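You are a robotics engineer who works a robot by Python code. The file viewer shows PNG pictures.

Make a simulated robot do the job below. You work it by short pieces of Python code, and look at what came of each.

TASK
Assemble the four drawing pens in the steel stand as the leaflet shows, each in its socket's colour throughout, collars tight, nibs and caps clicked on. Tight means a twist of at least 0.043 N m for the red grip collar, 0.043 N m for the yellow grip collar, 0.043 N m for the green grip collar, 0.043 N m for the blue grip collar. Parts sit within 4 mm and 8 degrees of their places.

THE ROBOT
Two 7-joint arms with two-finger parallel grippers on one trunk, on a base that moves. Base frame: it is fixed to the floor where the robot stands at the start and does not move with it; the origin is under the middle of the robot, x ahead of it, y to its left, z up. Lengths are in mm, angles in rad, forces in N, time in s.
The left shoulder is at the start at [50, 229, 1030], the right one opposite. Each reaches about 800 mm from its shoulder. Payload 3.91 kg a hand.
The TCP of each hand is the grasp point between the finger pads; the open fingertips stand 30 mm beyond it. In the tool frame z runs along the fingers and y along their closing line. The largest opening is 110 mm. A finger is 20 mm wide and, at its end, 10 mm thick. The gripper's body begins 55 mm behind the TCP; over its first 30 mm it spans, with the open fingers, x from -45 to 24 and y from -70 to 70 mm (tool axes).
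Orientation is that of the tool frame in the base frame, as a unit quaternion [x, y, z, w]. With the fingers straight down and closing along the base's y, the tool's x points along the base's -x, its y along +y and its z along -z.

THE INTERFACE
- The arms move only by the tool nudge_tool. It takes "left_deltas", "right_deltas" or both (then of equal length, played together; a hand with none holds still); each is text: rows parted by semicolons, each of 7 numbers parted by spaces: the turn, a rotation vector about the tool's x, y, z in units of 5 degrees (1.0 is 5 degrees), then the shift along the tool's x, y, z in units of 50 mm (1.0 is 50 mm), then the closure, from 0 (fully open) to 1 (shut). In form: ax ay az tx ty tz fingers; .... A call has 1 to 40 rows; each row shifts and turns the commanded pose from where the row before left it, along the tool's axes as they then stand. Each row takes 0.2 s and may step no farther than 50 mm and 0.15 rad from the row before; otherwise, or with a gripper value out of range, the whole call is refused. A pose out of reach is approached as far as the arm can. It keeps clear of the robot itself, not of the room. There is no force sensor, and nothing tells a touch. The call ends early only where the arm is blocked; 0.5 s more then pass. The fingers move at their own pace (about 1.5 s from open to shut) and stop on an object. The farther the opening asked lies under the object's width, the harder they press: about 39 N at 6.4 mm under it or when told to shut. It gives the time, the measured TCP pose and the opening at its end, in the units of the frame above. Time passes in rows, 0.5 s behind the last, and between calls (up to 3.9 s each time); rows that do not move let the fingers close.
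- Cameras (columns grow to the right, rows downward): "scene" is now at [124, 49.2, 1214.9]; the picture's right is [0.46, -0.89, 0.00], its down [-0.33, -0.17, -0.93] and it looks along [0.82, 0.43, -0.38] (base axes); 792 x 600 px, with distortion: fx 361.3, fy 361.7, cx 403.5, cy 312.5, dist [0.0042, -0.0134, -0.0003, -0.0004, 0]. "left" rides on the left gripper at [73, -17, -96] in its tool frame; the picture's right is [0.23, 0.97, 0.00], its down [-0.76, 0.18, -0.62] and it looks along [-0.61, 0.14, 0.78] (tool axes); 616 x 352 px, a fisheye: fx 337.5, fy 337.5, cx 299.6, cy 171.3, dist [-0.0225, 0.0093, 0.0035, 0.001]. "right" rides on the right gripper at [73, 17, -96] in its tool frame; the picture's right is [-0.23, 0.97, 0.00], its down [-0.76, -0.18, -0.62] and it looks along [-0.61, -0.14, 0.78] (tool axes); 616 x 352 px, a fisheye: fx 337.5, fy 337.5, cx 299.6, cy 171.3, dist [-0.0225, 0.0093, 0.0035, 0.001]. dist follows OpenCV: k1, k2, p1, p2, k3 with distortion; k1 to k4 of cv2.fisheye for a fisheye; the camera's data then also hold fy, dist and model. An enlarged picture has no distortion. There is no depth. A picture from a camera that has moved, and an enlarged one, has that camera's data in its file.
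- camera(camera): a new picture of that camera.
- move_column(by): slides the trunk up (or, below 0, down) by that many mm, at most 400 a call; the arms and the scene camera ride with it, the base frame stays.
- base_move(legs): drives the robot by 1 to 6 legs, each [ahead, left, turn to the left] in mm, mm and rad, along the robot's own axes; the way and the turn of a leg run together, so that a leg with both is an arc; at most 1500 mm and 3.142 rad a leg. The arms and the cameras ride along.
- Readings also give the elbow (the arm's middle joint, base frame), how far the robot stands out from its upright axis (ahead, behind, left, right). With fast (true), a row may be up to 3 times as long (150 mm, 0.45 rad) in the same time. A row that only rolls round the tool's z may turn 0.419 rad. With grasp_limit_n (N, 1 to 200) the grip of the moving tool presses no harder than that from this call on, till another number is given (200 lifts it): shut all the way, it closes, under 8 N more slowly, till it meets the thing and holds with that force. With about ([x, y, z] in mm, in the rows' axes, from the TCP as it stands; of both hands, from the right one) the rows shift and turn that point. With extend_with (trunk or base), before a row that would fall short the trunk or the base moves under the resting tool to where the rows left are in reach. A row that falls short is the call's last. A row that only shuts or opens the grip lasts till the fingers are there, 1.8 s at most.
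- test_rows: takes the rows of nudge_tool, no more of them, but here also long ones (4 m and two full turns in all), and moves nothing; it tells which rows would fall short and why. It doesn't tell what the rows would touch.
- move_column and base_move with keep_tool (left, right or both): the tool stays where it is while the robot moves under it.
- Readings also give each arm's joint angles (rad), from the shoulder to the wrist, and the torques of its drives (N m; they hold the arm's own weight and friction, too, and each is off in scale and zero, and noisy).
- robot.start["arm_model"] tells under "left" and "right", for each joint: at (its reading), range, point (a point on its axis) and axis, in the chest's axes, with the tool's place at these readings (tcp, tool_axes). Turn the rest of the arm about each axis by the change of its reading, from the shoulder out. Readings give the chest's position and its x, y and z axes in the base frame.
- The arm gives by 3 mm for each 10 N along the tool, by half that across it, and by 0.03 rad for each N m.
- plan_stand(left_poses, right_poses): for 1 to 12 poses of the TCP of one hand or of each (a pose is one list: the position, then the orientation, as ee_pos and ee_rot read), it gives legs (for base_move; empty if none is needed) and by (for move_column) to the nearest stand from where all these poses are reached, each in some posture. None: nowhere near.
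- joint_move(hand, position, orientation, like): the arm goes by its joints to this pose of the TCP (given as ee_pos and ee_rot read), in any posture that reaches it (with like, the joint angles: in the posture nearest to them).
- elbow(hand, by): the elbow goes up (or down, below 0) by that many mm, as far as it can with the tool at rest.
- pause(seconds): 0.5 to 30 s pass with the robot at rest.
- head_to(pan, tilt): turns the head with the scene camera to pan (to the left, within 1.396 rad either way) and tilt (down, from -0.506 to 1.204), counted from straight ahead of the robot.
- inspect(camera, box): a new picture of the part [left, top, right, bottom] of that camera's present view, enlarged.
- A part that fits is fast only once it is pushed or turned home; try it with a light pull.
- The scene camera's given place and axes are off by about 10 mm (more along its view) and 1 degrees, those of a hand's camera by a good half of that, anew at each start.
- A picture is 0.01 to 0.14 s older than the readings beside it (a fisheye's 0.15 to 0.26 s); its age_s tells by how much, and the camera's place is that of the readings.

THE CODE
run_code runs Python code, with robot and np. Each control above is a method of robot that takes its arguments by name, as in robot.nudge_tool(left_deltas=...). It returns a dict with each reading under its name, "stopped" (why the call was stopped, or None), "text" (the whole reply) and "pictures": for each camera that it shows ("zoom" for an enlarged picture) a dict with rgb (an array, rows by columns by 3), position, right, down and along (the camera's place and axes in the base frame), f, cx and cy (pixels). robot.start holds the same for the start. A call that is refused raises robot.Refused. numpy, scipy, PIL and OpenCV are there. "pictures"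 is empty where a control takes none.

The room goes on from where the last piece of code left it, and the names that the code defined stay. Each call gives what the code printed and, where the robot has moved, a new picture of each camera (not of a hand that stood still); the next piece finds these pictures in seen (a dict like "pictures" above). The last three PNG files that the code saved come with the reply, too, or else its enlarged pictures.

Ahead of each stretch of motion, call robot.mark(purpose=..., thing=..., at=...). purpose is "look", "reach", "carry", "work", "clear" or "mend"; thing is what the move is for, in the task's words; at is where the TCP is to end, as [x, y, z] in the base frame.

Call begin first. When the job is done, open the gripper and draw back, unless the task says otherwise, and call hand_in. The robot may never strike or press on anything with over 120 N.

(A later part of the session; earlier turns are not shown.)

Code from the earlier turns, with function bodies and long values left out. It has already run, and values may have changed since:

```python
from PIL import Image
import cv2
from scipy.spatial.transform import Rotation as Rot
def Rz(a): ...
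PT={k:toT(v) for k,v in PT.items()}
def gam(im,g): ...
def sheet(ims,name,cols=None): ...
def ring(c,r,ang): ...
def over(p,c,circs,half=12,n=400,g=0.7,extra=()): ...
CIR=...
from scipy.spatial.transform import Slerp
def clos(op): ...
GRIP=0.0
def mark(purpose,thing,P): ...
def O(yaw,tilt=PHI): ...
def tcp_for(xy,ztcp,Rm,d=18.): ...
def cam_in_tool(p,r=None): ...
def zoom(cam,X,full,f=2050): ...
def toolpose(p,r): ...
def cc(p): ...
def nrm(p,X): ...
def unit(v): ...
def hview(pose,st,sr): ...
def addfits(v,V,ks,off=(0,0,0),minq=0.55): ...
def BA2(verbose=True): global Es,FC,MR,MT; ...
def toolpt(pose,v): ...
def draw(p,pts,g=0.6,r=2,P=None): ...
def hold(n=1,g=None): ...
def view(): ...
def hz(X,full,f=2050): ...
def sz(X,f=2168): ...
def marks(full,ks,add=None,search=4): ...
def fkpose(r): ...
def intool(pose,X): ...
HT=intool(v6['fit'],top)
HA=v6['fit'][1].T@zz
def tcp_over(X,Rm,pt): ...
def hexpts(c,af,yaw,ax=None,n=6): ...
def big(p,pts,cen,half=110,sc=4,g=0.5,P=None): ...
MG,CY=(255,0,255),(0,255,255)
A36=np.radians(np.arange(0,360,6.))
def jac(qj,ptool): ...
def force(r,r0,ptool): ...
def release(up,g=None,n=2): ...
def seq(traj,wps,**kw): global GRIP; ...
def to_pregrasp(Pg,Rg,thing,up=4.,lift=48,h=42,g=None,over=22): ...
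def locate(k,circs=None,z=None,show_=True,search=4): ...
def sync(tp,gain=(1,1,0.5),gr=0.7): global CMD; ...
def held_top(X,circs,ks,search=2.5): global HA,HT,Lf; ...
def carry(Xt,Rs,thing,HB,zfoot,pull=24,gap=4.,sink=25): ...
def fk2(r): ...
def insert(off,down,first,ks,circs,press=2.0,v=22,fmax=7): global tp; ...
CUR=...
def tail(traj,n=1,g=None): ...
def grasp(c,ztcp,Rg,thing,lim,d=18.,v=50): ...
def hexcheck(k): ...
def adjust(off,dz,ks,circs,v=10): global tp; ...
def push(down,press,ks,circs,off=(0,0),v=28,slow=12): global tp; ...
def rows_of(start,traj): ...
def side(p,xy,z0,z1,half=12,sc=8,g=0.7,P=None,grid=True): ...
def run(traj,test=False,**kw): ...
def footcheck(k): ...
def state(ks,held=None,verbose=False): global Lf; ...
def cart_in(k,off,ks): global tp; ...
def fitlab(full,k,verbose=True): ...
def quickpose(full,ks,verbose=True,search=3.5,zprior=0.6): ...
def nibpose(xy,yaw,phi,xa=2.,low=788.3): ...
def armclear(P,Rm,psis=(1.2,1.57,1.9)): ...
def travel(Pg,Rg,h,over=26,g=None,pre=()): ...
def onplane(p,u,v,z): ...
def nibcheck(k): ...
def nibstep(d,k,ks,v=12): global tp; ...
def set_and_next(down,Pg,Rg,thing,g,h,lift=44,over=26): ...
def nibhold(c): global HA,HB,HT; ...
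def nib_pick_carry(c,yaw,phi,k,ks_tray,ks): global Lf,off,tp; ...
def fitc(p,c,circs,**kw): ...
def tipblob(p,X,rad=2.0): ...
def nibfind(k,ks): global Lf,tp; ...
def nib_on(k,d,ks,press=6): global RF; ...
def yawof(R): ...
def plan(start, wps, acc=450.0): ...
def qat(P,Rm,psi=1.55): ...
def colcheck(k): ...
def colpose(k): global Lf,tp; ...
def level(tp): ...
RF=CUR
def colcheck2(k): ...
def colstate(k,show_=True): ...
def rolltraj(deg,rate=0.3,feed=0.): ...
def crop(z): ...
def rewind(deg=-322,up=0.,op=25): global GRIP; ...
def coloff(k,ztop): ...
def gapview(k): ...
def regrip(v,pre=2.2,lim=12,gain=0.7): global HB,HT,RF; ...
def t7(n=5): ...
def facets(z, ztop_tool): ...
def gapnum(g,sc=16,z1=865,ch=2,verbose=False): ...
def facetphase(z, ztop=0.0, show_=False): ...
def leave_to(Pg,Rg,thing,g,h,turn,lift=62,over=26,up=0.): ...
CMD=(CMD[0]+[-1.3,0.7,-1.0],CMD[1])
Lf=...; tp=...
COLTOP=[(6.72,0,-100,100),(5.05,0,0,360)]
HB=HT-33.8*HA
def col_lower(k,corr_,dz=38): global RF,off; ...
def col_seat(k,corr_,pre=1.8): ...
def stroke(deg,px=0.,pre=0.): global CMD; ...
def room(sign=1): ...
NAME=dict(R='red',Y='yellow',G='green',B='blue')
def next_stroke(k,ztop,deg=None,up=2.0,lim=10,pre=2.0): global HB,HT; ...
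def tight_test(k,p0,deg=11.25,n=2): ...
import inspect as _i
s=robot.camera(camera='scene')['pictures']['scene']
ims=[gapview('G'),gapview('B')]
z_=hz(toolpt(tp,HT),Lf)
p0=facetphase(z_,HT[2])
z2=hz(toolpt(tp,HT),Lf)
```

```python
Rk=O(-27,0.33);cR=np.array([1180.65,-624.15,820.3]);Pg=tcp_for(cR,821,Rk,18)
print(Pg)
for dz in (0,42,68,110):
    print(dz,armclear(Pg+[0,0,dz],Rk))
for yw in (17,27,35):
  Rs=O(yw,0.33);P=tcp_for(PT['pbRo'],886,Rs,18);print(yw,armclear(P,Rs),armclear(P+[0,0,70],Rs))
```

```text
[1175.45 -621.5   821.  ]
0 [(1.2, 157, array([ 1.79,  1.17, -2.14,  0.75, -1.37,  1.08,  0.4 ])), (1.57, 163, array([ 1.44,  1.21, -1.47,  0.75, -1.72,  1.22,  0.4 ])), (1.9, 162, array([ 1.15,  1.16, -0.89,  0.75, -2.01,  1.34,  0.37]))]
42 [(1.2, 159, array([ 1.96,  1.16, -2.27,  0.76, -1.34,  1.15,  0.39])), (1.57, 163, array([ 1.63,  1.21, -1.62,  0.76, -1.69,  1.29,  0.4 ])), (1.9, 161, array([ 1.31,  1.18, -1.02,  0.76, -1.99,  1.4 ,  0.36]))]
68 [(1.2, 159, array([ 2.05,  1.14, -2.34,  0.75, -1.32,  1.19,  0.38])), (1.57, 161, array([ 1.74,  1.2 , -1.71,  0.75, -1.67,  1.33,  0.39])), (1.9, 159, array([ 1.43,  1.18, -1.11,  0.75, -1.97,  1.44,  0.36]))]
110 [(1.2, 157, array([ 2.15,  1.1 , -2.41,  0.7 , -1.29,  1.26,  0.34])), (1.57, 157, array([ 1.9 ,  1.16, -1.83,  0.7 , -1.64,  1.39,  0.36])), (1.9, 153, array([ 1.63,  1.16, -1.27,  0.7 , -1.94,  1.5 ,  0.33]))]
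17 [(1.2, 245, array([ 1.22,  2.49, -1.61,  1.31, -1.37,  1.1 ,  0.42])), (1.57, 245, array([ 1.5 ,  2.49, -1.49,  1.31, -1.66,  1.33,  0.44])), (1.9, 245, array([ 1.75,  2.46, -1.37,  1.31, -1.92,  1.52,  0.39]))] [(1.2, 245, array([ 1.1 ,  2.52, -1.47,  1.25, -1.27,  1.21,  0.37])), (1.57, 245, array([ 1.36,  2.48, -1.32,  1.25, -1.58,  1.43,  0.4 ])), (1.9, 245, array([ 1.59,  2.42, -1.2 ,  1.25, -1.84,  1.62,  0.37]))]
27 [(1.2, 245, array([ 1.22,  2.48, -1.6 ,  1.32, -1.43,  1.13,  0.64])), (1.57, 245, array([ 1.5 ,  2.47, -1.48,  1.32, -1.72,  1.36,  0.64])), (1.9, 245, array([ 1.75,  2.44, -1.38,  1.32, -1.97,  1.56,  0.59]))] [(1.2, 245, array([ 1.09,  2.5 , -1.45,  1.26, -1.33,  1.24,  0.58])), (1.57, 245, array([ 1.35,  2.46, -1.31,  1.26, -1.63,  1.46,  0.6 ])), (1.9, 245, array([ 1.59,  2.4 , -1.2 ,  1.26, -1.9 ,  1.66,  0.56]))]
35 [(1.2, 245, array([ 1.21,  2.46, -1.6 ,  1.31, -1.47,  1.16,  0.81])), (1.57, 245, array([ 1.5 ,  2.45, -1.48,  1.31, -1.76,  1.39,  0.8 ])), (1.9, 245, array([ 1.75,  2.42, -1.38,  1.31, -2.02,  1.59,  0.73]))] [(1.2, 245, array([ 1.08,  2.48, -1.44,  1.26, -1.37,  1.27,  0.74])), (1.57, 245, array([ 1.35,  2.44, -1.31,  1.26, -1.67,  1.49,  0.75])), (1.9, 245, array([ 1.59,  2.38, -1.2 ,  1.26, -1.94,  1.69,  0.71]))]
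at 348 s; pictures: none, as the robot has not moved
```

```python
r=leave_to(Pg,Rk,'red grip collar',clos(25),42,75,up=1.0)
if r is not None:
    Lf=view();tp=quickpose(Lf,['capY','capB','colY','colR'],True)
    c=locate('colR',COLTOP,search=4)
```

```text
t 349.1 TCP [1103.89 -165.08  884.3 ] yaw -101.78 tilt 0.36 roll -0.30 open 24.3 q [ 1.44  2.22 -1.43  1.19 -1.51  1.63 -1.49] elb [ 806.  -98. 1052.] tq [-4.61  1.79  4.98 -0.26  0.02 -0.09  0.05] zc 1029.9 
   off cmd [1.17 0.8  0.44] [-0.02  0.05 -0.41]
t 353.8 TCP [1173.13 -620.56  862.1 ] yaw -27.35 tilt 18.77 roll -0.09 open 24.3 q [ 1.26  1.18 -0.93  0.78 -2.02  1.42  0.36] elb [ 909. -385. 1004.] tq [10.36  3.56  3.46  2.15 -0.13 -0.25 -0.03] zc 1032.7 
   off cmd [-2.33  0.94 -0.9 ] [ 0.14  0.08 -0.35]
   capY [0.2  0.19 0.  ] [9.01] 0.3 BAD
   capB [-2.3   0.09  0.  ] [10.44] 0.19 BAD
   colY [-1.31  0.84  0.  ] [6.69] 1.0 
   colR [-0.72  0.84  0.  ] [6.7] 0.96 
pose fix [ 1.04 -0.84  0.35] n 2 res 3.5 | true-cmd [-1.4  -0.47 -0.64] [ 0.11  0.05 -0.37]
found colR [1180.9  -624.2   820.31] moved [ 0.25 -0.04  0.  ] [6.73 5.05] 0.74
at 354 s; pictures: scene, left, a.png
```

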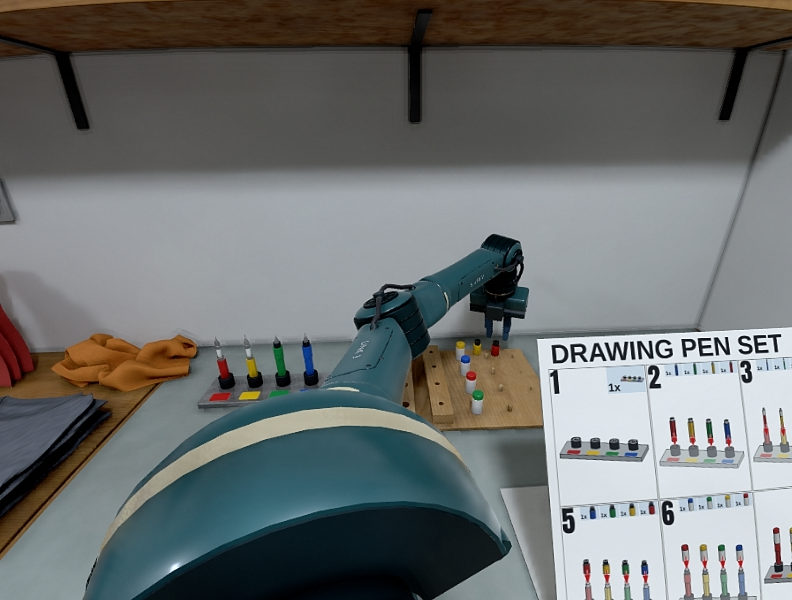

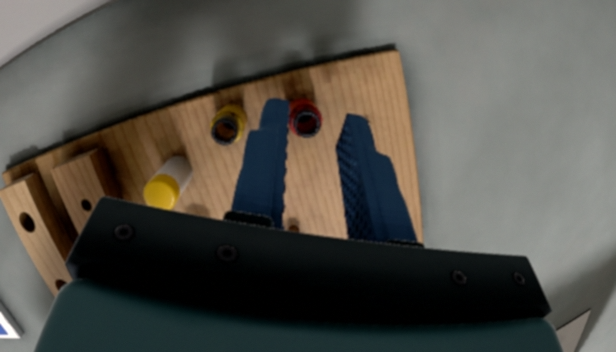

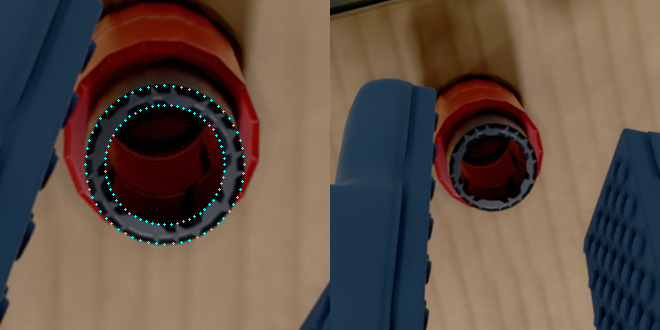

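```python
sync(tp);cR=c.copy()
r=grasp(cR,821,Rk,'red grip collar',14,d=18)
p,cc_=held_top(cR,COLTOP,['colY'])
print(Lf['tool'][0]-CMD[0],HA)
sheet([over(p,cc_[0],[(r_,)+x[1:] for r_,x in zip(cc_[1],COLTOP)],14,400),cv2.resize(gam(p['rgb'],0.7),(400,400),interpolation=cv2.INTER_AREA)],'a.png')
```

```text
t 356.6 TCP [1173.67 -620.81  821.  ] yaw -26.90 tilt 18.89 roll -0.02 open 17.3 q [ 1.15  1.18 -0.94  0.76 -1.98  1.32  0.38] elb [ 905. -382.  989.] tq [ 9.63  4.44  3.76  1.89 -0.11 -0.26 -0.01] zc 1032.7 
   off cmd [-2.03  0.74  0.  ] [0.03 0.01 0.1 ]
pose fix [ 2.13 -0.13 -0.13] n 1 res 0.1 | true-cmd [ 0.36  0.86 -0.27] [-0.02  0.12  0.05]
held [1181.56 -623.67  820.31] moved [0.66 0.53 0.  ] [6.88 5.08] 0.76 HT [5.78 0.17 2.41]
[ 0.36  0.86 -0.27] [ 0.32  0.   -0.95]
at 357 s; pictures: scene, left, a.png
```

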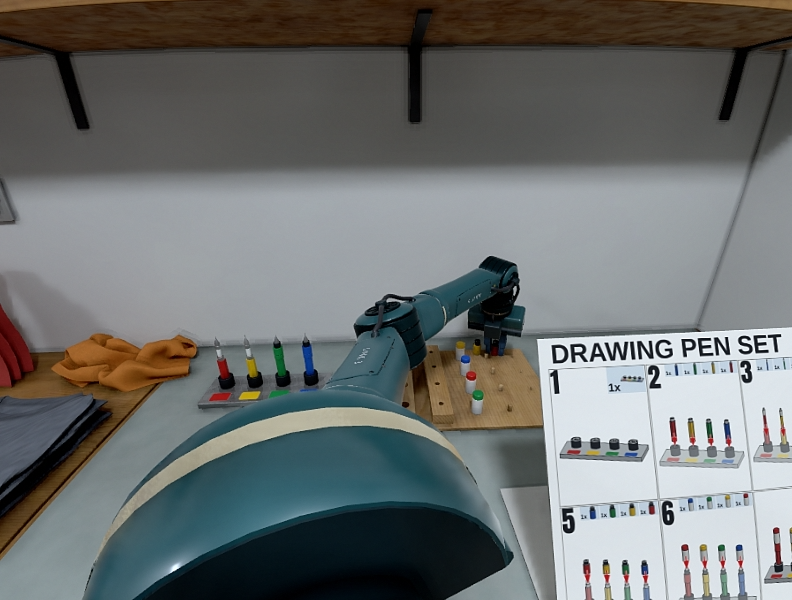

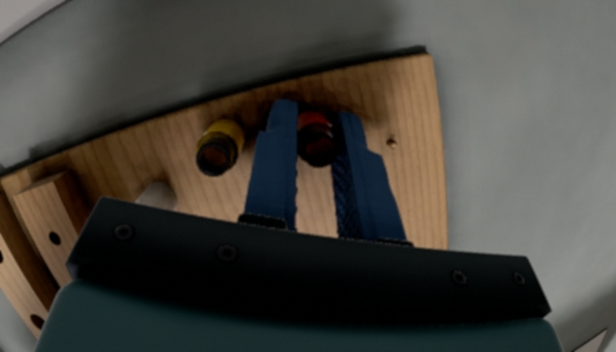

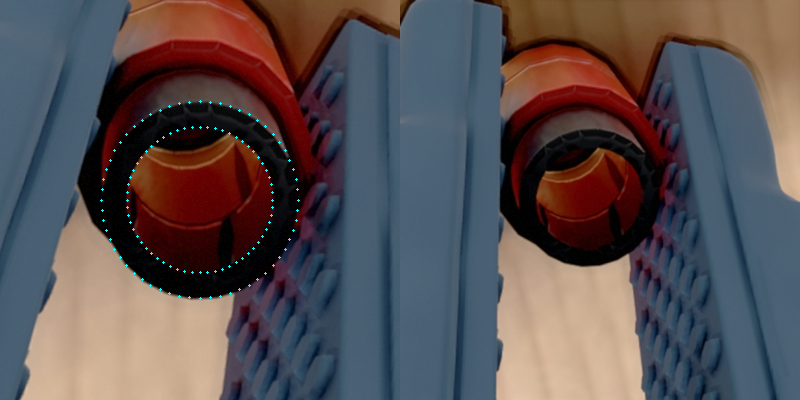

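```python
HB=HT-33.8*HA;print(HB)
Rs=O(24,0.33)
r=carry(np.r_[PT['pbRo'][:2],896],Rs,'red grip collar',HB,922,pull=16,gap=4,sink=45)
colpose('R');print(tp[0]-CMD[0],np.degrees(Rot.from_matrix(level(tp)).as_rotvec()));off=colcheck('R')
```

```text
[-5.12  0.12 34.4 ]
t 362.5 TCP [1094.64  -51.86  932.9 ] yaw 24.02 tilt 18.95 roll -0.01 open 17.3 q [ 1.5   2.46 -1.32  1.29 -1.75  1.49  0.55] elb [ 744.  -56. 1050.] tq [-8.1  -0.03  5.48  0.6  -0.11 -0.27 -0.01] zc 1028.2 
   off cmd [-0.98  1.99 -1.3 ] [ 0.03 -0.03  0.02]
[-1.4   1.73 -1.2 ] [-0.13  0.21  0.  ]
foot - barrel top [-1.31  1.75 40.42] rim fit [-0.87 -0.37  0.  ] 0.43 foot fit [ 0.45 -0.06  0.  ] 0.39
at 363 s; pictures: scene, left, a.png
```

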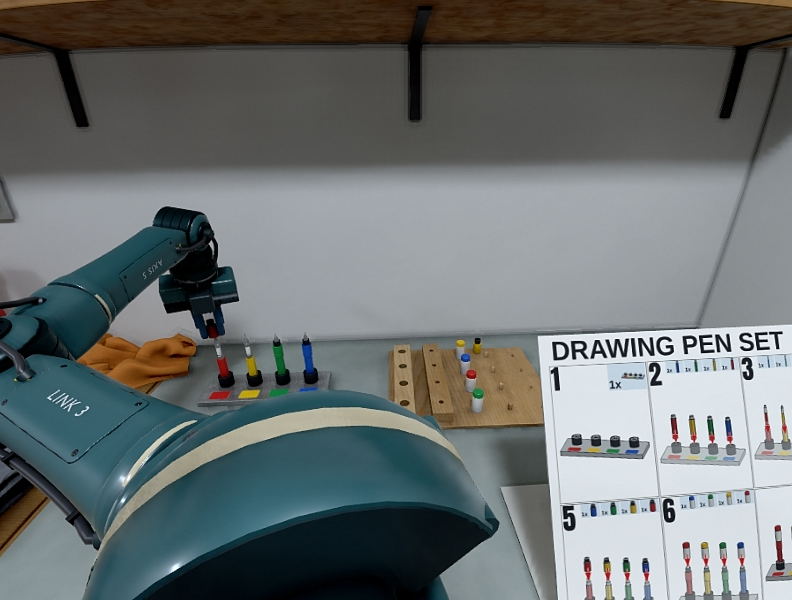

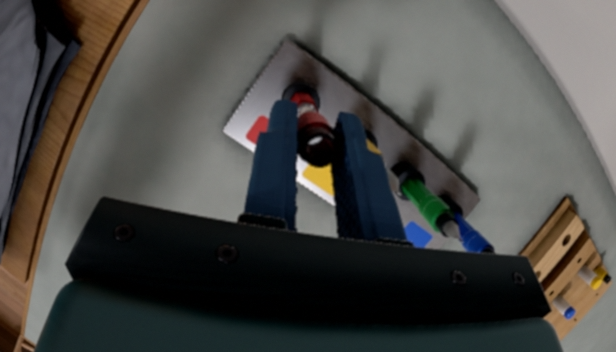

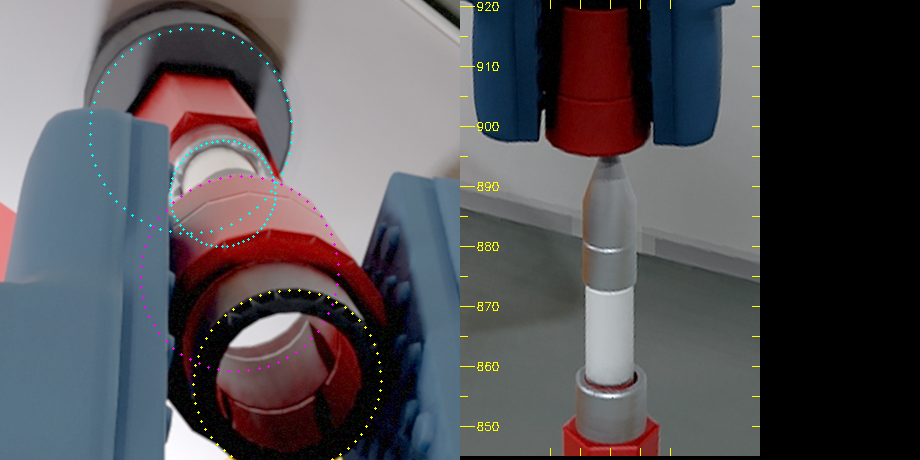

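```python
X=PT['pbRo'];S=PT['skRo'];z=hz(S+[0,0,20],Lf,1500)
print(fitc(z,S,[(13.75,0,-75,75)],search=2.0))
mark('carry','red grip collar',CMD[0]+[0.3,-1.8,-46])
col_lower('R',(0.3,-1.8),dz=38)
```

```text
(array([1101.68,  -50.89,  812.17]), array([13.75]), 0.32)
t 364.6 TCP [1096.02  -54.37  896.6 ] yaw 23.83 tilt 18.45 roll 0.24 open 17.3 q [ 1.55  2.46 -1.42  1.3  -1.76  1.43  0.56] elb [ 744.  -55. 1036.] tq [-8.1  -0.94  5.55  0.2  -0.05 -0.19 -0.01] zc 1028.2 
   off cmd [-0.02  1.21  0.37] [-0.27  0.12 -0.17]
F [0.18 0.32 0.11] [-0.43  1.46  0.77] [ 0.34 -0.28  0.  ]
foot - barrel top [-0.21 -0.54  4.34] socket fit [0.96 0.56 0.  ] 0.5 foot fit [0.19 0.23 0.  ] 0.61 => off [-0.97 -0.87]
at 365 s; pictures: scene, left, a.png
```

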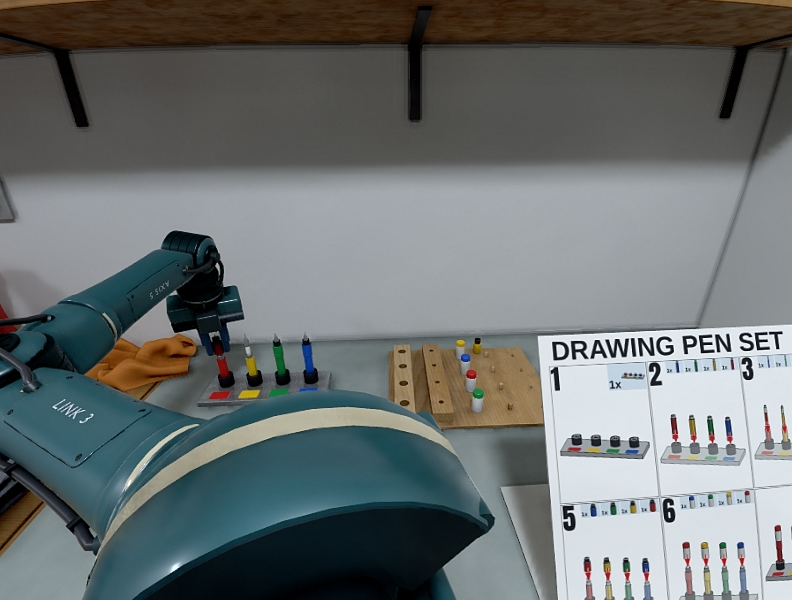

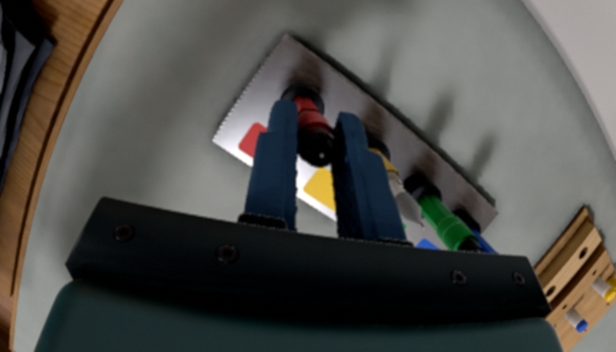

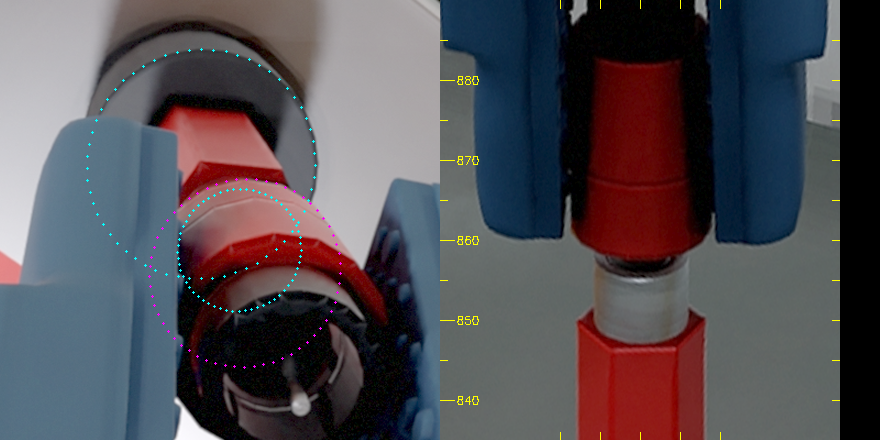

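```python
top=toolpt(tp,HT);z=hz(top,Lf,2050);c=fitc(z,top,COLTOP,search=1.0);print(top,c)
ax=np.r_[c[0][:2],902.]
Image.fromarray(big(z,[(ring(c[0],6.72,A36),(255,255,0)),(ring(c[0],5.05,A36),(255,255,0)),(ring(ax,1.0,A36),MG),(ring(np.r_[c[0][:2],879],4.45,A36),CY)],top,150,2.5,g=0.45)).save('a.png')
```

```text
[1101.39  -51.74  896.54] (array([1101.41,  -51.78,  896.54]), array([6.72, 5.05]), 0.49)
at 365 s; pictures: a.png
```

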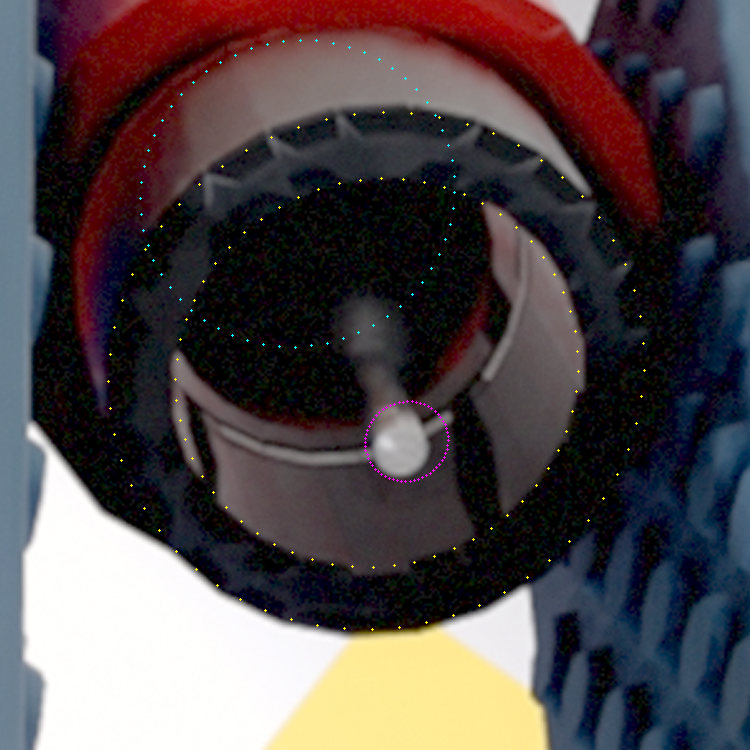

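```python
F,z=col_seat('R',(0.4,0.25),pre=1.0)
```

```text
t 366.3 TCP [1095.25  -54.12  886.7 ] yaw 24.01 tilt 18.80 roll 0.05 open 17.3 q [ 1.59  2.47 -1.44  1.31 -1.79  1.42  0.56] elb [ 743.  -54. 1030.] tq [-7.16 -0.81  4.68  0.29  0.14 -0.03  0.01] zc 1031.3 
   off cmd [-1.19  1.2   0.81] [ 0.05 -0.13  0.01]
F [0.26 0.71 2.94] read-cmd [-1.33  1.17  0.78] top slip [-0.12  0.15 -0.04] 0.66 foot [-0.59 -0.41 -5.96]
at 366 s; pictures: scene, left, a.png
```

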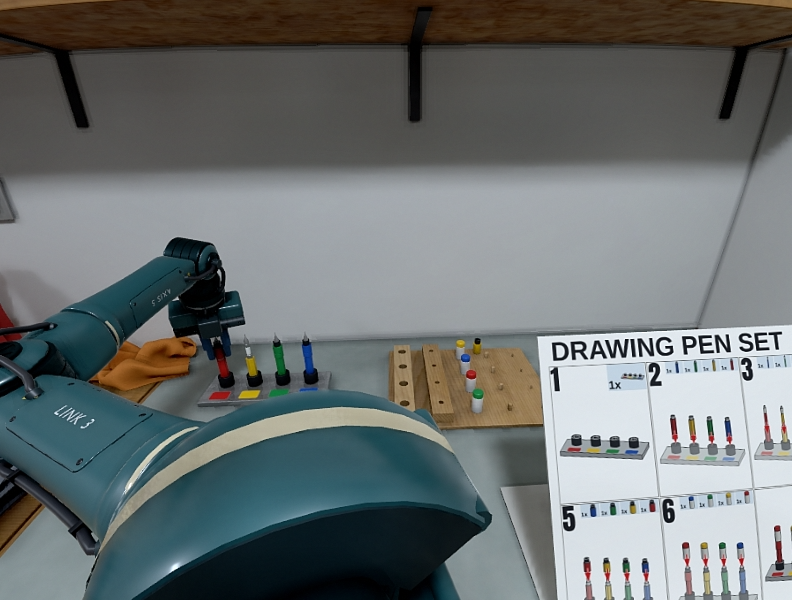

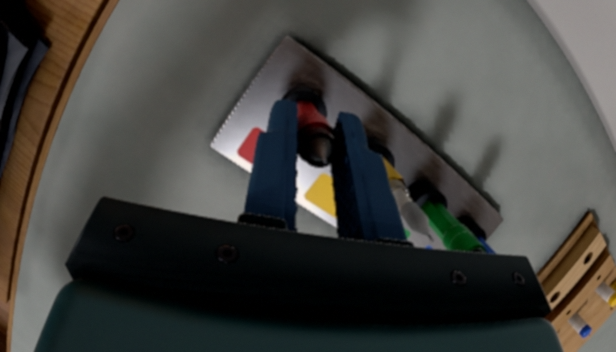

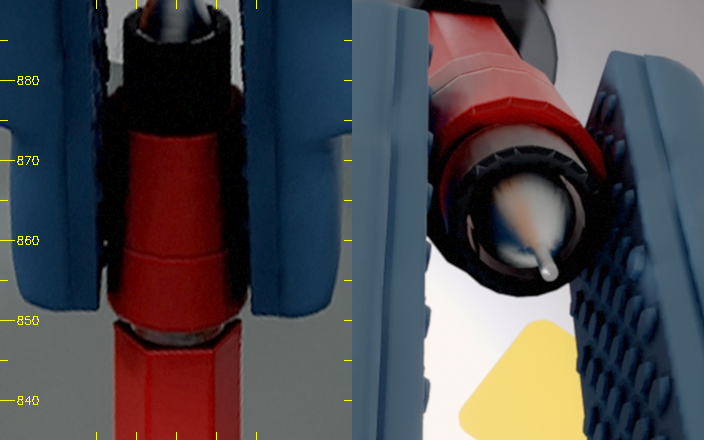

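```python
def upright(k,yaw1,op=25,up=1.0,dz=0.8):
    P0,R0=CMD;g=clos(op);Pn=P0+R0@HT+[0,0,up+dz];y0=np.degrees(yawof(R0))
    mark('work','take an upright grip on the %s grip collar'%NAME[k],Pn)
    tr=[(P0+[0,0,up],R0,GRIP),(P0+[0,0,up],R0,g)]
    tl=np.arccos(-R0[2,2]);Q=Rz(-np.radians(y0))@R0;sl=Slerp([0,1],Rot.from_matrix([Q,O(0,0)]))
    ss=[0.14,0.46,0.78,1.0];yy=[1,5,10.5,17.5]
    for s,y in zip(ss,yy):
        R=Rz(np.radians(y0+y))@sl([s]).as_matrix()[0];pt=(1-s)*HT+s*np.array([0,0,dz]);tr.append((P0+R0@HT+[0,0,up]-R@pt,R,g))
    rest=yaw1-y0-yy[-1];n=int(np.ceil(np.radians(rest)/0.4))+1;w=np.ones(n);w[0]=0.65;w[-1]=0.4;s=np.cumsum(w)/w.sum()
    Pl=tr[-1][0]
    tr+=[(Pl,O(y0+yy[-1]+rest*x,0),g) for x in s]
    return tail(tr,1)
print(qat(np.r_[PT['pbRo'][:2],887],O(162,0)))
tr=upright('R',161);run(tr,test=True);print(rows_of(CMD,tr).replace('; ','\n'))
```

```text
[ 1.44  2.23 -1.45  0.82 -1.52  1.64  2.74]
16 rows; every row is in reach
0.00000 0.00000 0.00000 0.00640 0.00001 -0.01895 1.0000
0.00000 0.00000 0.00000 0.00000 0.00000 0.00000 0.7727
0.06071 -0.52251 -0.19074 0.01826 0.00235 0.00000 0.7727
0.18330 -1.19377 -0.77925 0.04086 0.00577 0.00398 0.7727
0.13825 -1.19343 -1.09169 0.03961 0.00366 0.00777 0.7727
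0.05179 -0.82018 -1.39913 0.02659 0.00073 0.00711 0.7727
0.00000 0.00000 -2.56777 0.00000 0.00000 0.00000 0.7727
0.00000 0.00000 -3.95041 0.00000 0.00000 0.00000 0.7727
0.00000 0.00000 -3.95041 0.00000 0.00000 0.00000 0.7727
0.00000 0.00000 -3.95041 0.00000 0.00000 0.00000 0.7727
0.00000 0.00000 -3.95041 0.00000 0.00000 0.00000 0.7727
0.00000 0.00000 -3.95041 0.00000 0.00000 0.00000 0.7727
0.00000 0.00000 -1.58016 0.00000 0.00000 0.00000 0.7727
0.00000 0.00000 0.00000 0.00000 0.00000 0.00000 0.7727
0.00000 0.00000 0.00000 0.00000 0.00000 0.00000 0.7727
0.00000 0.00000 0.00000 0.00000 0.00000 0.00000 0.7727
at 366 s; pictures: scene
```

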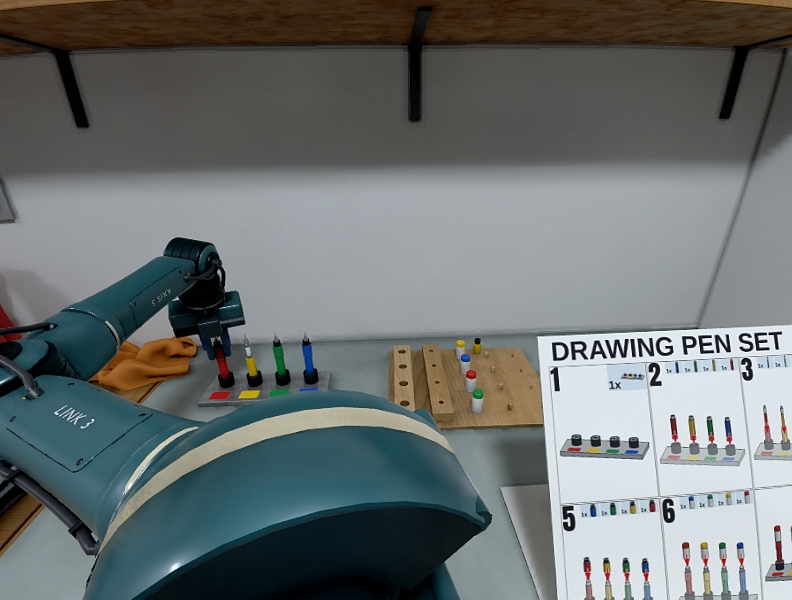

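```python
tr=upright('R',162,op=27);run(tr)
HA=np.array([0,0,-1.])
v,z_=coloff('R',887.0);print(room());sheet([crop(z_),gapview('R')],'a.png')
```

```text
t 369.8 TCP [1102.01  -49.96  887.2 ] yaw 162.07 tilt 0.16 roll -0.12 open 27.4 q [ 1.57  2.22 -1.38  0.82 -1.7   1.71  2.73] elb [ 808.  -98. 1039.] tq [-5.88 -0.29  3.62  0.81  0.12 -0.04  0.01] zc 1034.8 
   off cmd [-0.21  2.97 -0.06] [-0.15 -0.07  0.07]
collar top in tool [-1.03 -0.01 -0.07] 0.8 read-cmd [-1.32  2.28 -0.33]
322.7471259971927
at 370 s; pictures: scene, left, a.png
```

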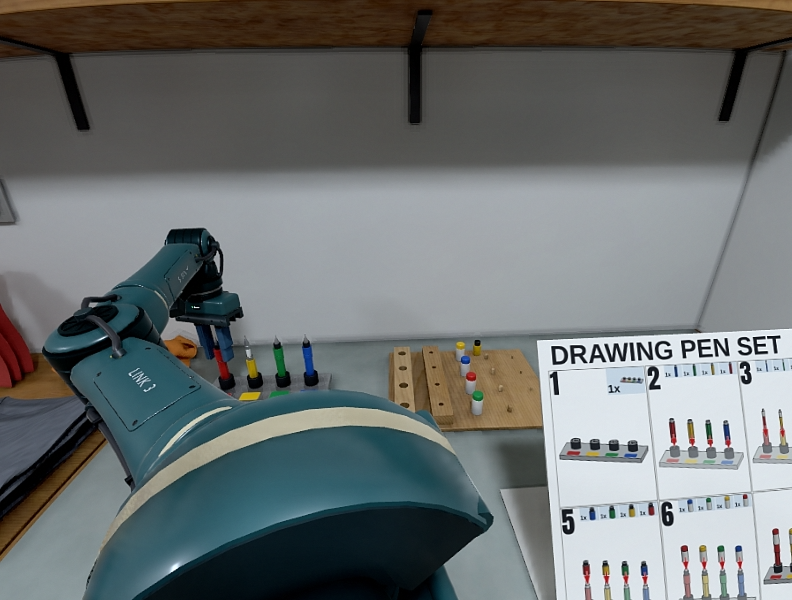

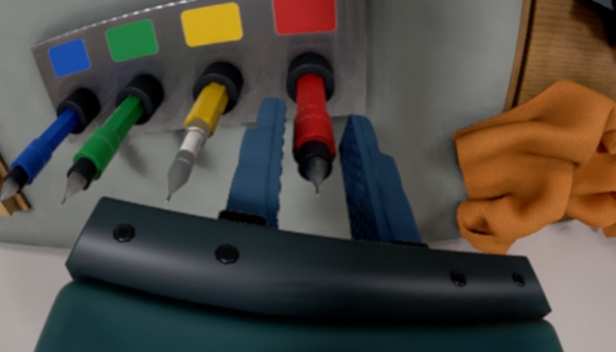

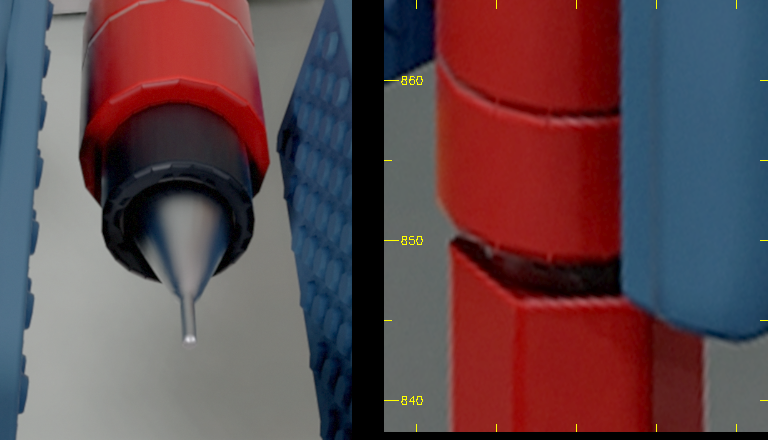

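```python
def first_stroke(k,v,ztop,lim=10,pre=2.0):
    global HT,HB
    mark('work','screw the %s grip collar tight'%NAME[k],CMD[0]-[0,0,2])
    regrip(v,pre=pre,lim=lim);colpose(k);X=np.r_[PT['pb'+k+'o'][:2],ztop];z0=hz(X,Lf);c=intool(tp,fitc(z0,X,COLTOP[:1],search=3)[0]);print('top in tool',c,'F',force(CUR,RF,HB))
    HT=c;HB=HT+[0,0,33.8];p0=facetphase(z0,c[2])
    stroke(min(326,room()),c[0]);F,im_,z1=colstate(k);p1=facetphase(z1,c[2]);print('facets',p0,p1,'t7',CUR['left_joint torques'][6])
    return gapview(k),p1,z1
g1,p1,z1=first_stroke('R',v,887.0);sheet([g1,crop(z1)],'a.png')
```

```text
t 371.7 TCP [1101.2   -51.24  885.6 ] yaw 161.96 tilt 0.16 roll -0.12 open 17.3 q [ 1.57  2.21 -1.39  0.82 -1.7   1.71  2.73] elb [ 806.  -99. 1037.] tq [-4.96 -0.42  2.43  0.91  0.15 -0.06  0.04] zc 1034.9 
   off cmd [-1.7   1.92  0.34] [-0.15 -0.07 -0.04]
top in tool [-0.48 -0.02 -1.44] F [-0.11  0.22  5.53]
t 376.3 TCP [1101.49  -53.25  884.7 ] yaw -160.90 tilt 0.16 roll 0.15 open 17.2 q [ 1.45  2.22 -1.43  0.82 -1.55  1.66 -2.9 ] elb [ 804.  -99. 1051.] tq [-5.19  1.22  3.3   0.48  0.16  0.03  0.05] zc 1025.1 
   off cmd [-1.41 -0.09 -0.56] [ 0.12  0.11 -0.15]
F [ 0.55 -0.31  0.88] read-cmd [-2.06  0.05 -0.26] top slip [-0.04 -0.17 -0.  ] 0.68 foot [-0.18 -1.82 -5.77]
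facets (np.float64(14.0), np.float64(9.5), np.float64(0.088)) (np.float64(4.0), np.float64(7.3), np.float64(0.09)) t7 0.05
at 376 s; pictures: scene, left, a.png
```

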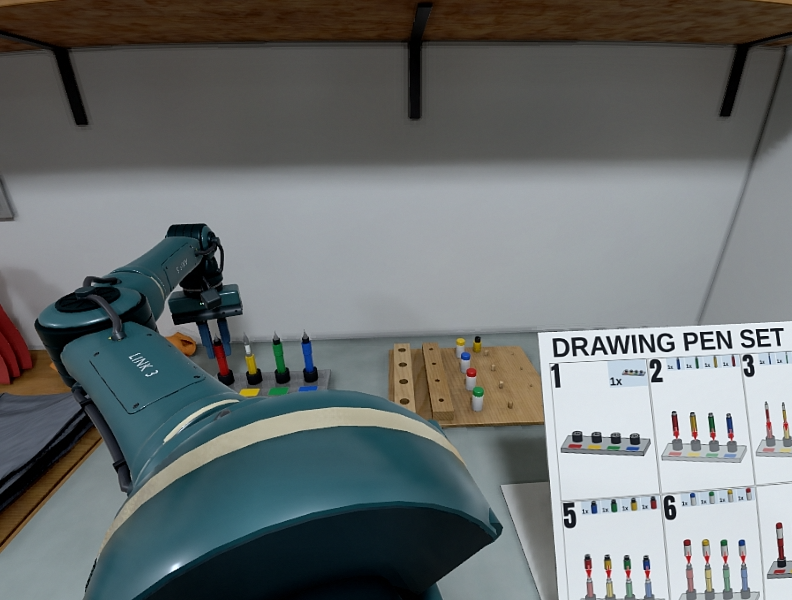

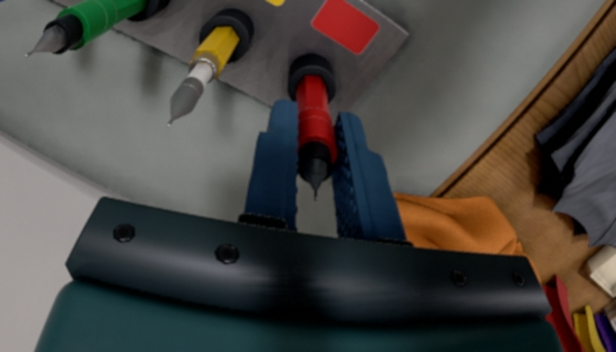

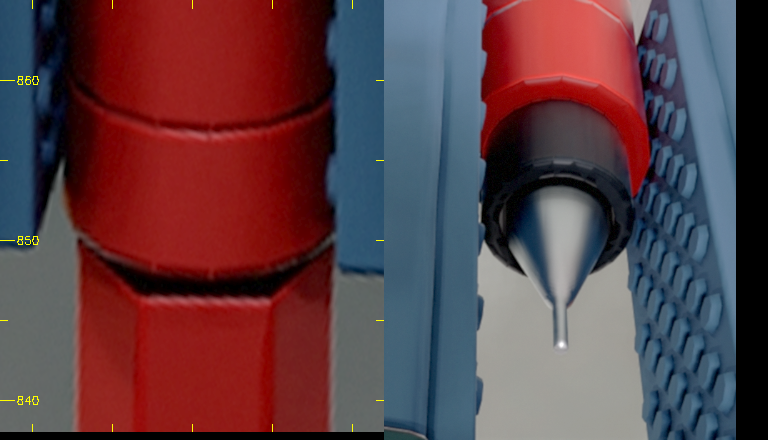

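```python
g2,p2=next_stroke('R',886.0,up=1.0);sheet([g1,g2],'a.png')
```

```text
t 380.6 TCP [1101.62  -51.77  886.7 ] yaw 164.48 tilt 0.00 roll 0.00 open 25.3 q [ 1.38  2.23 -1.46  0.82 -1.46  1.62  2.78] elb [ 807.  -98. 1057.] tq [-5.97  2.5   3.96 -0.62 -0.01  0.06 -0.01] zc 1022.9 
   off cmd [-1.28  1.7   0.44] [0.   0.   0.02]
collar top in tool [-0.9   0.95  0.13] 0.72 read-cmd [-2.07  1.67 -0.13]
t 382.4 TCP [1102.11  -51.89  885.  ] yaw 164.48 tilt 0.16 roll -0.12 open 16.4 q [ 1.38  2.23 -1.46  0.81 -1.46  1.62  2.77] elb [ 807. -100. 1059.] tq [-5.48  1.59  2.48 -0.76 -0.16  0.08 -0.02] zc 1023.0 
   off cmd [-1.57  1.12  0.74] [-0.15 -0.07  0.02]
t 386.8 TCP [1101.89  -50.46  884.2 ] yaw -160.54 tilt 0.32 roll -0.30 open 16.4 q [ 1.42  2.22 -1.43  0.81 -1.52  1.65 -2.9 ] elb [ 808. -100. 1050.] tq [-5.61  1.74  3.   -0.09  0.1   0.13  0.02] zc 1022.0 
   off cmd [-1.8   2.54 -0.06] [-0.24 -0.22 -0.02]
F [0.26 0.65 4.23] read-cmd [-2.25  1.4   0.14] top slip [-0.01  0.03 -0.  ] 0.66 foot [-0.67 -0.13 -6.73]
facets (np.float64(6.2), np.float64(21.8), np.float64(0.097)) (np.float64(19.6), np.float64(0.2), np.float64(0.086)) t7 0.02
at 387 s; pictures: scene, a.png
```

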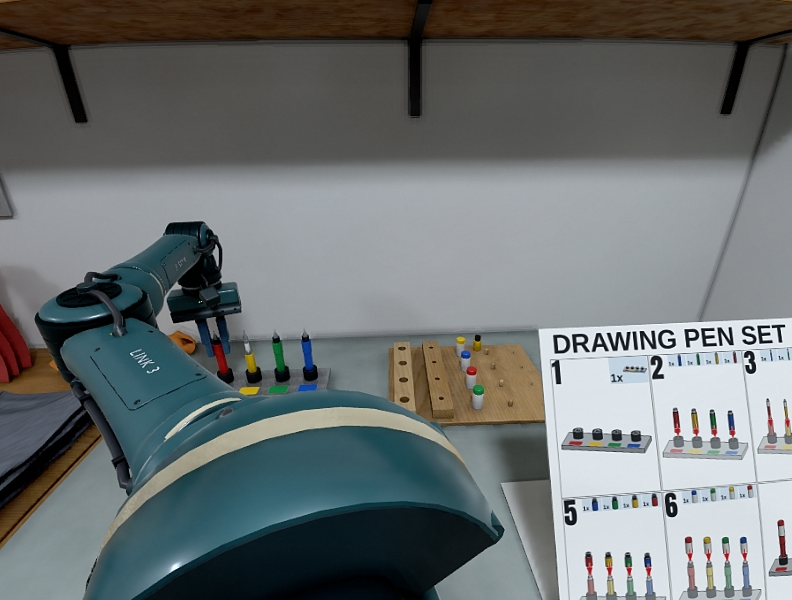

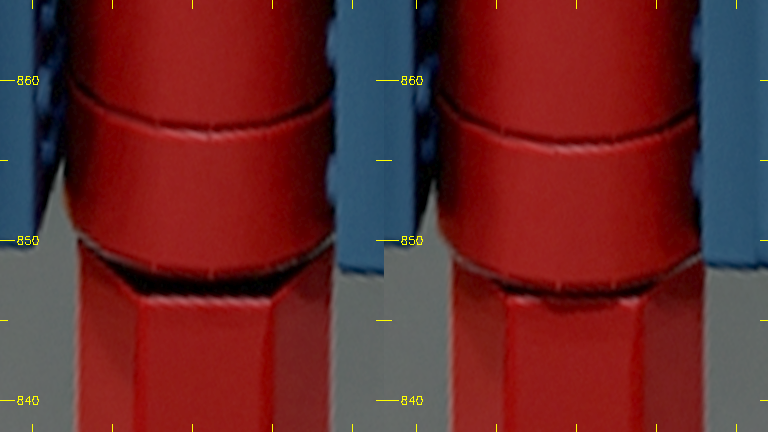

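```python
g3,p3=next_stroke('R',885.0,up=1.2);sheet([g2,g3,gapview('G')],'a.png');print(t7(1))
```

```text
t 391.1 TCP [1102.34  -50.67  883.7 ] yaw 165.18 tilt 0.11 roll -0.11 open 25.2 q [ 1.4   2.22 -1.46  0.81 -1.48  1.62  2.78] elb [ 808.  -98. 1055.] tq [-6.01  2.62  3.52 -0.88  0.02  0.05 -0.06] zc 1024.3 
   off cmd [-1.33  1.85 -1.76] [-0.11  0.04  0.2 ]
collar top in tool [ 0.67 -0.16 -1.19] 0.74 read-cmd [-1.42  1.57 -1.65]
t 393.2 TCP [1101.8   -50.42  884.1 ] yaw 165.29 tilt 0.16 roll -0.10 open 17.3 q [ 1.4   2.22 -1.46  0.81 -1.47  1.62  2.78] elb [ 808.  -98. 1055.] tq [-5.32  1.08  2.45 -0.44  0.07 -0.43 -0.05] zc 1024.3 
   off cmd [-1.39  2.09  0.64] [-0.07  0.15  0.31]
t 397.8 TCP [1100.67  -52.87  884.  ] yaw -160.75 tilt 0.49 roll 0.45 open 17.2 q [ 1.45  2.22 -1.44  0.82 -1.54  1.65 -2.89] elb [ 807. -101. 1052.] tq [-4.87  0.05  3.96  0.6   0.74 -0.45 -0.02] zc 1027.0 
   off cmd [-2.52 -0.37  0.54] [ 0.36  0.33 -0.18]
F [-2.58  3.26  2.36] read-cmd [-2.69  0.02  0.53] top slip [ 0.29 -0.02  0.  ] 0.66 foot [-0.17 -0.93 -7.37]
facets (np.float64(19.1), np.float64(11.3), np.float64(0.1)) (np.float64(9.3), np.float64(12.4), np.float64(0.097)) t7 -0.02
(-0.01, [-0.02, 0.0])
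at 398 s; pictures: scene, a.png
```

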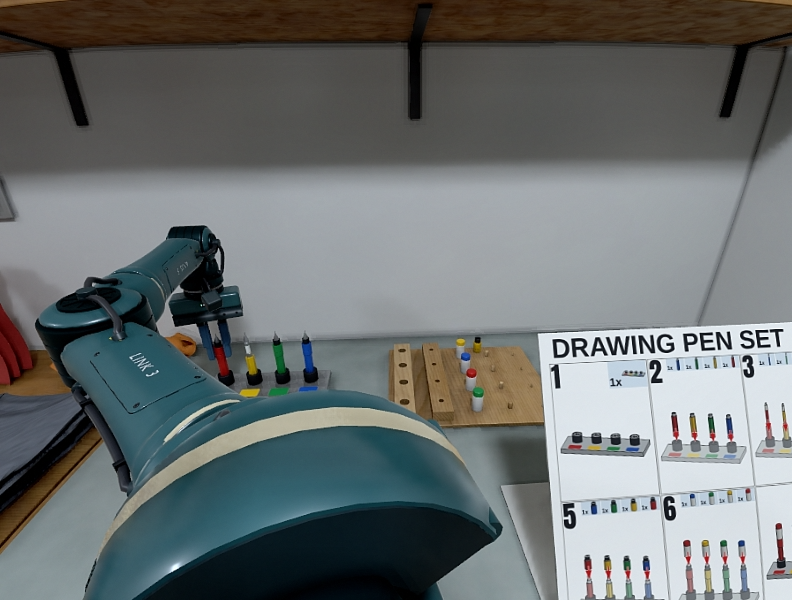

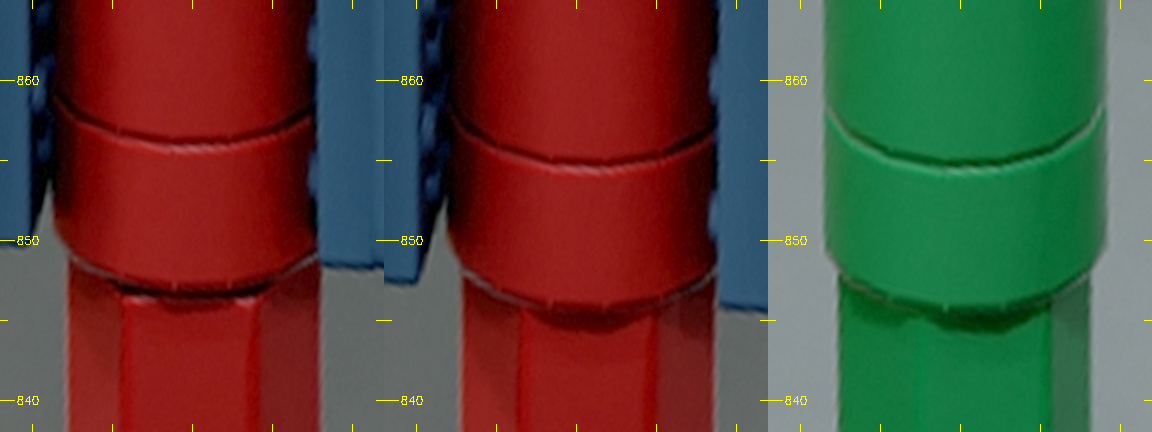

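```python
g4,p4=next_stroke('R',884.0,deg=205,up=1.6);sheet([g3,g4,gapview('G')],'a.png');print(t7(2))
```

```text
t 402.6 TCP [1103.81  -53.22  884.5 ] yaw 164.48 tilt 0.26 roll -0.24 open 25.0 q [ 1.41  2.22 -1.46  0.81 -1.48  1.62  2.77] elb [ 807.  -99. 1060.] tq [-5.66  2.21  3.79 -0.4   0.04  0.08 -0.08] zc 1027.3 
   off cmd [ 0.6  -0.08 -0.56] [-0.25 -0.03  0.07]
collar top in tool [-0.38  0.68  0.97] 0.72 read-cmd [-0.48 -0.19 -0.09]
t 404.6 TCP [1103.    -51.63  883.6 ] yaw 164.48 tilt 0.26 roll -0.24 open 18.0 q [ 1.41  2.22 -1.46  0.8  -1.48  1.62  2.77] elb [ 809. -102. 1056.] tq [-5.27  1.23  2.21 -0.39  0.13  0.01 -0.04] zc 1027.4 
   off cmd [-0.6   1.12  0.54] [-0.25 -0.03  0.07]
t 407.7 TCP [1104.53  -53.33  882.1 ] yaw -40.44 tilt 0.41 roll 0.18 open 17.5 q [ 1.4   2.22 -1.45  0.81 -1.48  1.63 -0.81] elb [ 805. -102. 1054.] tq [-6.11  3.54  3.63 -1.33 -0.53 -0.04 -0.1 ] zc 1022.3 
   off cmd [ 0.94 -0.57 -0.96] [-0.38 -0.17  0.16]
F [-0.28 -2.64 -0.85] read-cmd [ 0.44 -0.42 -0.7 ] top slip [-1.98 -0.15 -0.01] 0.36 foot [ 2.92 -2.38 -9.65]
facets (np.float64(11.0), np.float64(3.9), np.float64(0.103)) (np.float64(8.2), np.float64(3.7), np.float64(0.168)) t7 -0.1
(-0.08, [-0.1, -0.07, -0.07])
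at 409 s; pictures: scene, left, a.png
```

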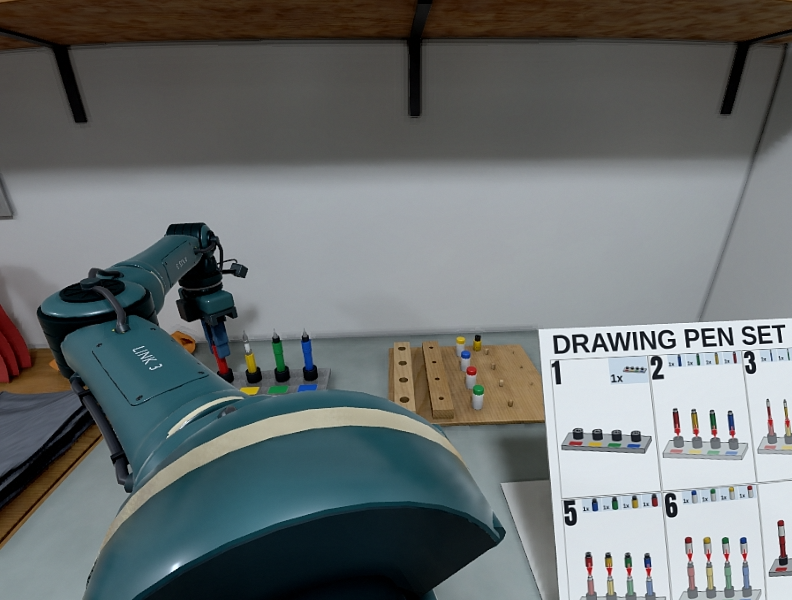

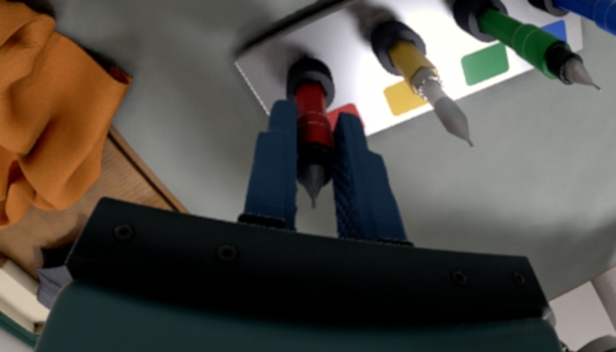

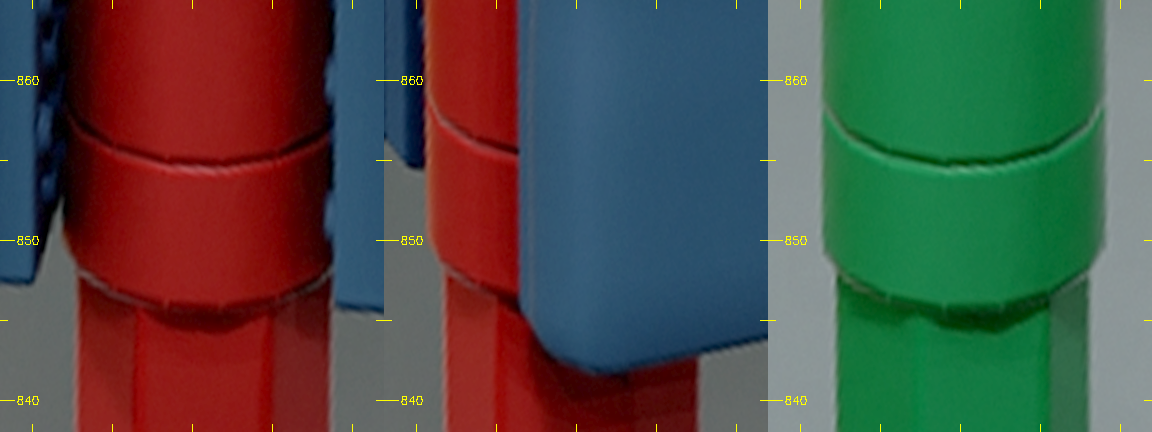

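```python
colpose('R');X=np.r_[PT['pbRo'][:2],884];z_=hz(X,Lf);c=fitc(z_,X,COLTOP[:1],search=4);HT=intool(tp,c[0]);HB=HT+[0,0,33.8];print(HT,c[2]);p0=facetphase(z_,HT[2]);print(p0)
p1,tq=tight_test('R',p0,deg=33.75,n=2)
z2=hz(toolpt(tp,HT),Lf);sheet([crop(z_),crop(z2)],'a.png')
```

```text
[-3.23  0.13 -1.64] 0.58
(np.float64(9.1), np.float64(4.6), np.float64(0.069))
t 410.8 TCP [1101.74  -51.49  883.  ] yaw -74.39 tilt 0.46 roll 0.42 open 17.5 q [ 1.45  2.22 -1.45  0.81 -1.53  1.64 -1.4 ] elb [ 806.  -98. 1051.] tq [-6.51  0.97  4.2   0.01 -0.15 -0.54 -0.14] zc 1028.0 
   off cmd [-1.85  1.26 -0.06] [-0.3   0.35 -0.05]
collar turned (mod 22.5) 1.6 of 33.75 (np.float64(9.1), np.float64(4.6), np.float64(0.069)) (np.float64(7.5), np.float64(14.4), np.float64(0.062)) t7 (-0.137, [-0.14, -0.12, -0.15])
at 412 s; pictures: scene, left, a.png
```

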